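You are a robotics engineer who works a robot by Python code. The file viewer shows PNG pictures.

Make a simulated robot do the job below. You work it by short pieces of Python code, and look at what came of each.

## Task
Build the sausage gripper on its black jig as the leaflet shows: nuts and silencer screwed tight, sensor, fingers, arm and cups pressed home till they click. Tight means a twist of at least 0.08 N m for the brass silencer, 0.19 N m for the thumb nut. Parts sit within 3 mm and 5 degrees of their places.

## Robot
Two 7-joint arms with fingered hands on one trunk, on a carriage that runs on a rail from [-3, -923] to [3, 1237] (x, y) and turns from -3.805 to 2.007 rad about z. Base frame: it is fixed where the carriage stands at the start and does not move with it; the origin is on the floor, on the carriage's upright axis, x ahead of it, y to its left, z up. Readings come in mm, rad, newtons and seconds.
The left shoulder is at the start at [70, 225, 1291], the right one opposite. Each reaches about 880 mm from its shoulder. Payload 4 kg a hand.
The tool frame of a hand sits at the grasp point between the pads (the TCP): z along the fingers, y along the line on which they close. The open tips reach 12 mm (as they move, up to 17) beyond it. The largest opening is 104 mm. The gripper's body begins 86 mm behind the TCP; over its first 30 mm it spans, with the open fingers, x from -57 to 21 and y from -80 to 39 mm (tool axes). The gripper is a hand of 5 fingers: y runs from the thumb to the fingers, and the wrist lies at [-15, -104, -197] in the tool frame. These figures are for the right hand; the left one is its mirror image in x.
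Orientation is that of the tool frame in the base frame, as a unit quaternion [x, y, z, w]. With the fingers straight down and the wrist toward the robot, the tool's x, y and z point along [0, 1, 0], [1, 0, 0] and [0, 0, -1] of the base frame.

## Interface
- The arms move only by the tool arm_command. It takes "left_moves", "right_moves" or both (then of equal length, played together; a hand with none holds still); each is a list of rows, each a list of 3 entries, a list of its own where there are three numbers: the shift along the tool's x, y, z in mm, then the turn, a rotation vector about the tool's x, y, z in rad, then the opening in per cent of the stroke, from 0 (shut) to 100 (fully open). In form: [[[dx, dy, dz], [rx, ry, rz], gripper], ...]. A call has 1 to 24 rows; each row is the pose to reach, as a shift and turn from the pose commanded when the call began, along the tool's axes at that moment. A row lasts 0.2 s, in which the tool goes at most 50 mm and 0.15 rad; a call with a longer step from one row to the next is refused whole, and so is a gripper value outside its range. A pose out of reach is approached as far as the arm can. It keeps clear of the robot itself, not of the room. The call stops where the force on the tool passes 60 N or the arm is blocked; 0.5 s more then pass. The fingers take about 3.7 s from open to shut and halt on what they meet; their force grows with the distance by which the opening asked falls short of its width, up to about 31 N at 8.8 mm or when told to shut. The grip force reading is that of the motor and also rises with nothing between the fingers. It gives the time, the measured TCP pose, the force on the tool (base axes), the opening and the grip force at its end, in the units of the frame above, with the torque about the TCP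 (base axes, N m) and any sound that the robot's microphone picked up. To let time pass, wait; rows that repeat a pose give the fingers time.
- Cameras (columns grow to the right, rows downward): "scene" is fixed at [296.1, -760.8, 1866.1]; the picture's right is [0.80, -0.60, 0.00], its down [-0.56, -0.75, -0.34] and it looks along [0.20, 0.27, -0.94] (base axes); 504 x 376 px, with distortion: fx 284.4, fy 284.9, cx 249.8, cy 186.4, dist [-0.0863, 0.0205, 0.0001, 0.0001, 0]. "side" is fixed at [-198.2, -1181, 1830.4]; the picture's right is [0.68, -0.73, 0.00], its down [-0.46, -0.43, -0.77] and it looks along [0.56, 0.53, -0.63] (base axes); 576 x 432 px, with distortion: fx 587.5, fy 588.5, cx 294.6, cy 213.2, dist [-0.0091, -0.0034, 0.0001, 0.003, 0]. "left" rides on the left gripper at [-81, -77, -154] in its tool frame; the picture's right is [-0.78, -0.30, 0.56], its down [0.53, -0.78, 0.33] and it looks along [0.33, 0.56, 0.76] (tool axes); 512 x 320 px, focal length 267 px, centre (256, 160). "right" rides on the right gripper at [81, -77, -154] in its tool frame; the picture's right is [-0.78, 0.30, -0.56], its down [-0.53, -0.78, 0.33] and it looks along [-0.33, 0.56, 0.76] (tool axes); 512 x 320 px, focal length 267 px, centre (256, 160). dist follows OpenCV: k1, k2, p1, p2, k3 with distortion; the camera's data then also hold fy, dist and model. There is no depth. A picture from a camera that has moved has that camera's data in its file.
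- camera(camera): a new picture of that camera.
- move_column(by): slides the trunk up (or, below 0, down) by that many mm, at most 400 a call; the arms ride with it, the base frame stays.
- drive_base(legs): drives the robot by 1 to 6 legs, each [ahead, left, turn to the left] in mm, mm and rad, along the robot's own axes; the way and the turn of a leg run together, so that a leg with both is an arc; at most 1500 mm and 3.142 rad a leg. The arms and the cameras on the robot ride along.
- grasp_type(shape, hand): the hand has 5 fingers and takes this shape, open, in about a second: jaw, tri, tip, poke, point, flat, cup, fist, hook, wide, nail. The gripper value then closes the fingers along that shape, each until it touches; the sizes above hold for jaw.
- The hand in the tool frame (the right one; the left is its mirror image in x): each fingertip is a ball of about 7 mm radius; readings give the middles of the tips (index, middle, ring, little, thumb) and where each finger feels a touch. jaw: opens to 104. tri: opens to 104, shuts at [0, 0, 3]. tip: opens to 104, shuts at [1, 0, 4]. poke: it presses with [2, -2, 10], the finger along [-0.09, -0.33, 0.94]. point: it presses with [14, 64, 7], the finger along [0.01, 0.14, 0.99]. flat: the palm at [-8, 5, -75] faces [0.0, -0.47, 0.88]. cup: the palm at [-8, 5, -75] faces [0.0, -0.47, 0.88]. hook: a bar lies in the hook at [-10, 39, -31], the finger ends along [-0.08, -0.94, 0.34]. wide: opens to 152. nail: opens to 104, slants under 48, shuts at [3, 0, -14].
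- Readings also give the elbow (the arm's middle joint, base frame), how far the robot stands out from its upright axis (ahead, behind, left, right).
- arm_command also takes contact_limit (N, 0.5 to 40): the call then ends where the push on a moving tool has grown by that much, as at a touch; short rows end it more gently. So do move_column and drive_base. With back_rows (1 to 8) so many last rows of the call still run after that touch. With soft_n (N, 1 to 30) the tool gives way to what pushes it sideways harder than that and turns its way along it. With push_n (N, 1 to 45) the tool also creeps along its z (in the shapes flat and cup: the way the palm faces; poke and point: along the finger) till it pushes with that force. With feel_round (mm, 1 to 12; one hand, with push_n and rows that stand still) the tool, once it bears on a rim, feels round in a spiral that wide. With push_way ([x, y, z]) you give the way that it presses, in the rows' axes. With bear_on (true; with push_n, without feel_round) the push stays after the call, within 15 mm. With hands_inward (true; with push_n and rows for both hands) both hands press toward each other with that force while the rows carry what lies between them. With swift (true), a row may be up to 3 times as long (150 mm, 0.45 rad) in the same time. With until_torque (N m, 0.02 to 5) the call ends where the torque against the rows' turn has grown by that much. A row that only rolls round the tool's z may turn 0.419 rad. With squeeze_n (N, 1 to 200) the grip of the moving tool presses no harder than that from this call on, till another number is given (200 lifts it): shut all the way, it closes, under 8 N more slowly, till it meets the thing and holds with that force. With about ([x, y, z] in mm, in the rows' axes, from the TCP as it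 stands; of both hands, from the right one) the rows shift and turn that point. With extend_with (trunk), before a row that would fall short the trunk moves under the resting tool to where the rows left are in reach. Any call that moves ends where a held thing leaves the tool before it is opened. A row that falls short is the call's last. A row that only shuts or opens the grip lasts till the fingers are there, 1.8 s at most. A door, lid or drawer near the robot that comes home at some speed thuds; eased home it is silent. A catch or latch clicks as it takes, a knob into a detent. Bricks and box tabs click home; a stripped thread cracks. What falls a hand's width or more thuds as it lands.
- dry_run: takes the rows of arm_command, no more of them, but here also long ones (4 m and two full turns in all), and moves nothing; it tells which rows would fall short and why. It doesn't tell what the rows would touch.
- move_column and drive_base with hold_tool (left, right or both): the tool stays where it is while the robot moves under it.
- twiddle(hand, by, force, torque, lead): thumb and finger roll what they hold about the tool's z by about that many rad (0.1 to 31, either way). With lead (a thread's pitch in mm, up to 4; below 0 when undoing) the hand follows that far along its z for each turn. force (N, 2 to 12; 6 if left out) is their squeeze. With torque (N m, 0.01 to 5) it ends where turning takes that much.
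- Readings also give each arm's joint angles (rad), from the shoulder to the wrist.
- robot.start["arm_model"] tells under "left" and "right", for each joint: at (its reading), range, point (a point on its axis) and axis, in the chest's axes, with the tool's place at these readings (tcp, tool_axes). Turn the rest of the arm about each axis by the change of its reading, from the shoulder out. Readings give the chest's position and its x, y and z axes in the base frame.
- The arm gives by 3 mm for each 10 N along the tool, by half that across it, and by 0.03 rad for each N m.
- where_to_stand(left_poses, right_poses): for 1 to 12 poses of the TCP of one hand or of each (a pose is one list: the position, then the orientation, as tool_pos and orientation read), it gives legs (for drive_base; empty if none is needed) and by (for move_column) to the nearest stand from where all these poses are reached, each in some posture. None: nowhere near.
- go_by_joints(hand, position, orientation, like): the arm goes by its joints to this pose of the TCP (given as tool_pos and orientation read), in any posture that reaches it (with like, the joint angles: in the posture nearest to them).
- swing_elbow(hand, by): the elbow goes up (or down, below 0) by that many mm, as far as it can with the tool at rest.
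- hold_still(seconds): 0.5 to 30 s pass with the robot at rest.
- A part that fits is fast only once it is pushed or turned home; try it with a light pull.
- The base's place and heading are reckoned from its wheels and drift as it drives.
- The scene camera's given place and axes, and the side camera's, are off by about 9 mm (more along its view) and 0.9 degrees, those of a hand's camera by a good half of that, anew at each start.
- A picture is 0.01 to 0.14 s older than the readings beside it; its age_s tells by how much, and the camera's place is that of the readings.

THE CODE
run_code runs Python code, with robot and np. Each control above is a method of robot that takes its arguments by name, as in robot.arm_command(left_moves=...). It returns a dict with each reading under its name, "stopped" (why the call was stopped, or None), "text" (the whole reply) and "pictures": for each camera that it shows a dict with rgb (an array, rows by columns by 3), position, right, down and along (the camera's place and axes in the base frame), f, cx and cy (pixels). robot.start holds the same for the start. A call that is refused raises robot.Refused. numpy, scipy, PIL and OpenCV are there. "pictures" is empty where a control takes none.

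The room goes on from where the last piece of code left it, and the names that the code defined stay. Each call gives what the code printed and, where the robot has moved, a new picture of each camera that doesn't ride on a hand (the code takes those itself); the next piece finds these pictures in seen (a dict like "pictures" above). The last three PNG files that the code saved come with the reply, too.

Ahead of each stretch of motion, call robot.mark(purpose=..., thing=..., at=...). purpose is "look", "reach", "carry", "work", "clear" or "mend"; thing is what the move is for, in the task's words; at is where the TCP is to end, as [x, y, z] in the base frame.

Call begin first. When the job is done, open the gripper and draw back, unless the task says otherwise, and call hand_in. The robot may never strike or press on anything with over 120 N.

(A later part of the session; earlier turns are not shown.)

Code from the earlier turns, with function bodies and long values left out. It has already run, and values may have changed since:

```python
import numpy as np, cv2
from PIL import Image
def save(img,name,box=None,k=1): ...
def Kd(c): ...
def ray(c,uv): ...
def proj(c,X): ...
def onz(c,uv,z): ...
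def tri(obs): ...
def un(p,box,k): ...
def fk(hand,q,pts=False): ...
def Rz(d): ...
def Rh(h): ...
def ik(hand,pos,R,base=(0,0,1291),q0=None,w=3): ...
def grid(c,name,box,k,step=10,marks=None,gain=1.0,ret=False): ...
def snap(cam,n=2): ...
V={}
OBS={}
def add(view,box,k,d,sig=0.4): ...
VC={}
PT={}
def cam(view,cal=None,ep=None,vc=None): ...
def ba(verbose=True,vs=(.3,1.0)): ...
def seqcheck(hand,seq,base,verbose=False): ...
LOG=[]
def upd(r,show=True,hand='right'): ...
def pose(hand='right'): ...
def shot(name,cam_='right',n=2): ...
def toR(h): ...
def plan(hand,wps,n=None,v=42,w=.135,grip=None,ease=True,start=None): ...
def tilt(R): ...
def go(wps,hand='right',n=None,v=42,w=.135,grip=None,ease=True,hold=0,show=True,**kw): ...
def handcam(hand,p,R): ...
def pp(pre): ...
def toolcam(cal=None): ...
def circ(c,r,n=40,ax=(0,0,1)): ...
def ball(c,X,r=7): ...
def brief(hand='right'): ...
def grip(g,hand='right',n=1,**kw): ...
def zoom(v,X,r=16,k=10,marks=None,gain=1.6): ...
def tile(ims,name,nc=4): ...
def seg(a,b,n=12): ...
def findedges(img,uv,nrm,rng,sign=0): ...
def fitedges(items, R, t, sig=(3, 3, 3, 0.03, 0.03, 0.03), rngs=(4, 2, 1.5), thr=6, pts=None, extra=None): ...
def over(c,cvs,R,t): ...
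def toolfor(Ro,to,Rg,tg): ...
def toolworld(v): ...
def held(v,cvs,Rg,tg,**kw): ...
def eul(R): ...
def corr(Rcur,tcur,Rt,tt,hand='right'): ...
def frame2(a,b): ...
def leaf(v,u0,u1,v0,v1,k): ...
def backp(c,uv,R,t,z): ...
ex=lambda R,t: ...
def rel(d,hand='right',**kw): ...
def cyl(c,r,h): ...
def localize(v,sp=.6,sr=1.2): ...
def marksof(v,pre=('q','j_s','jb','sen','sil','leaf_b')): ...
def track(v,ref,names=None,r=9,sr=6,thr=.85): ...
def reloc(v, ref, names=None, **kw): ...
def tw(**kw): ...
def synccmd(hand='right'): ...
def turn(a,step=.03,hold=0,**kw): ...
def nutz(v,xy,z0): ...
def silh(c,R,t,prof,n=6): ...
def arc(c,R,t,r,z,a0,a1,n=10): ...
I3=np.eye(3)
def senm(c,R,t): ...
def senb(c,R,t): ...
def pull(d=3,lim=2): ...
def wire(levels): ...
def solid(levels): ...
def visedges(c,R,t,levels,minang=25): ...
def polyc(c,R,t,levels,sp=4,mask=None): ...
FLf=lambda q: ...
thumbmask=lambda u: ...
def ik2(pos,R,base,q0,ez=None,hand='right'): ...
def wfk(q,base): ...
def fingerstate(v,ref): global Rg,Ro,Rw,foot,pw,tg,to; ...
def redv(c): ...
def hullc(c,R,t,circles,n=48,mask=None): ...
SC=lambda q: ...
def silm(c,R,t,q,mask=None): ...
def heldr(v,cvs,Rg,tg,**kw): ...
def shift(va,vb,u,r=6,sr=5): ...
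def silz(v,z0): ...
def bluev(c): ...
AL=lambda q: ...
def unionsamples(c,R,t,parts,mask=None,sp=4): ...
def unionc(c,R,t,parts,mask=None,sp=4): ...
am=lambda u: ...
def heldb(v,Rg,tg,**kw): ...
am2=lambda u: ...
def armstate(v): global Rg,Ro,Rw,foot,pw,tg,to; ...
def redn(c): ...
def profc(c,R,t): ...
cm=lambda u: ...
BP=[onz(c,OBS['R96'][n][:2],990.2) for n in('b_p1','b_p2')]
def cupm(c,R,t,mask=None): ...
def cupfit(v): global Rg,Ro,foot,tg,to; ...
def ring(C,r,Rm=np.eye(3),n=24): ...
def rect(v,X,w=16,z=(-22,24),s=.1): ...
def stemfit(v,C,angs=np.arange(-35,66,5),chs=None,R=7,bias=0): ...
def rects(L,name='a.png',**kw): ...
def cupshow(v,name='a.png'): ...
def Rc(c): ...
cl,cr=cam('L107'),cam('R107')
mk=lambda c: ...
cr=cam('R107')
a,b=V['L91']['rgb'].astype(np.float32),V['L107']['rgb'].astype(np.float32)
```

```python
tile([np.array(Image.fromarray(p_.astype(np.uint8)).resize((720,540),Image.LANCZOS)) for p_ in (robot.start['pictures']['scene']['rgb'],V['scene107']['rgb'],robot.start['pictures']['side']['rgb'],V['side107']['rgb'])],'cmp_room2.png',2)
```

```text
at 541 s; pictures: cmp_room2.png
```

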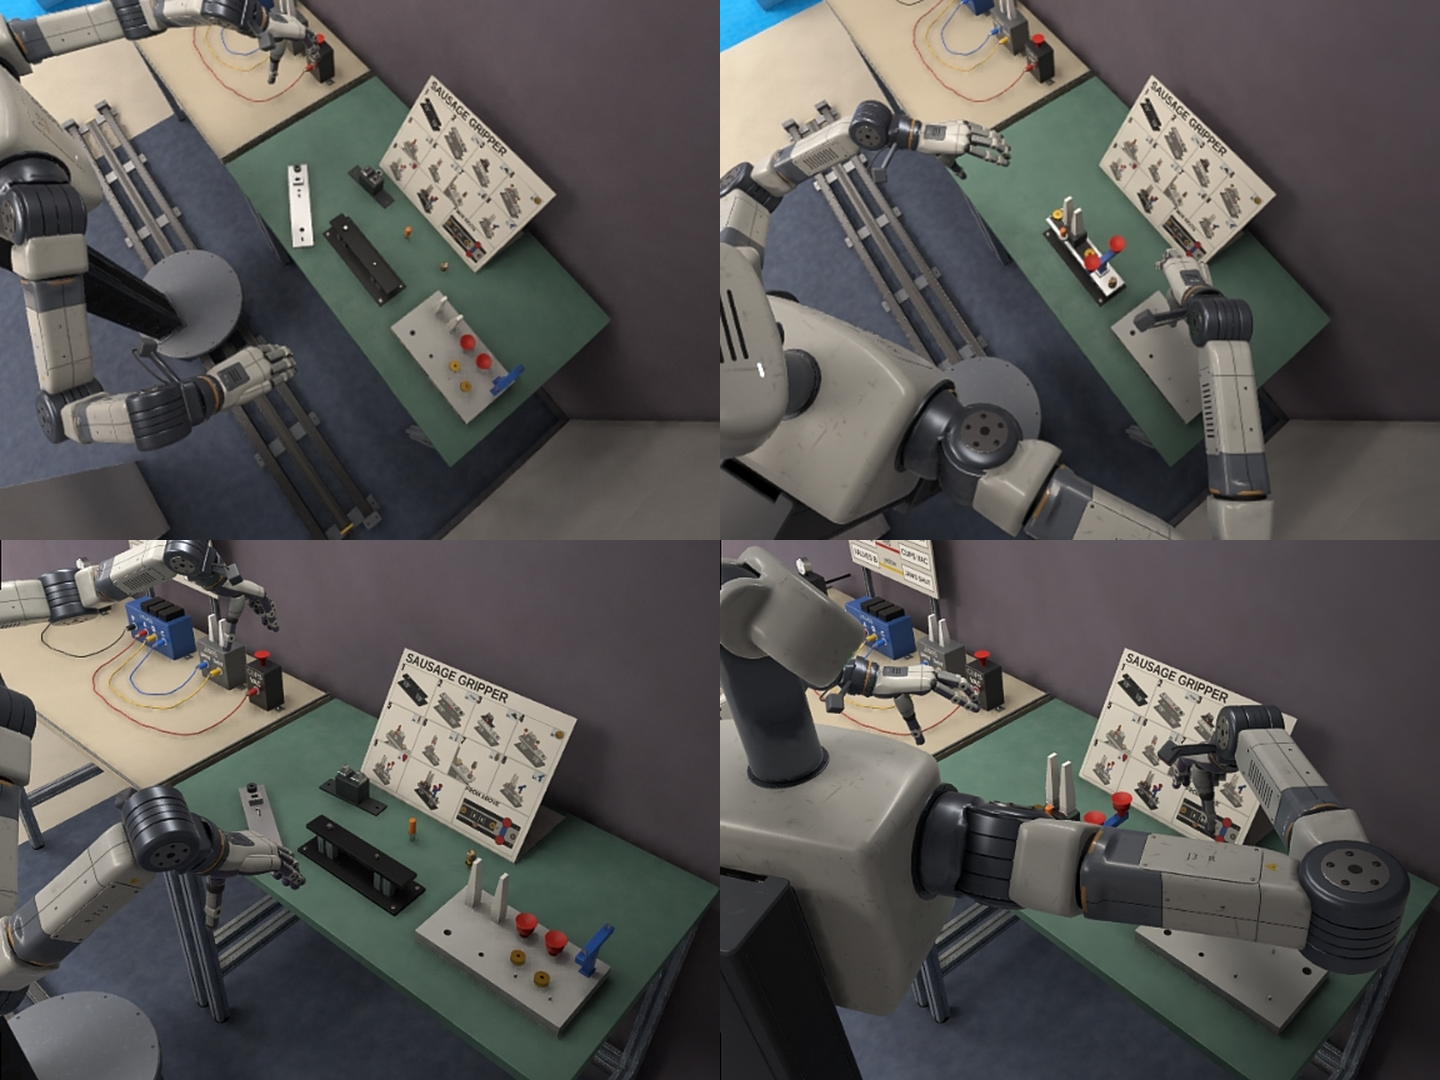

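Request:
hand_in()

```text
Handed in.
```

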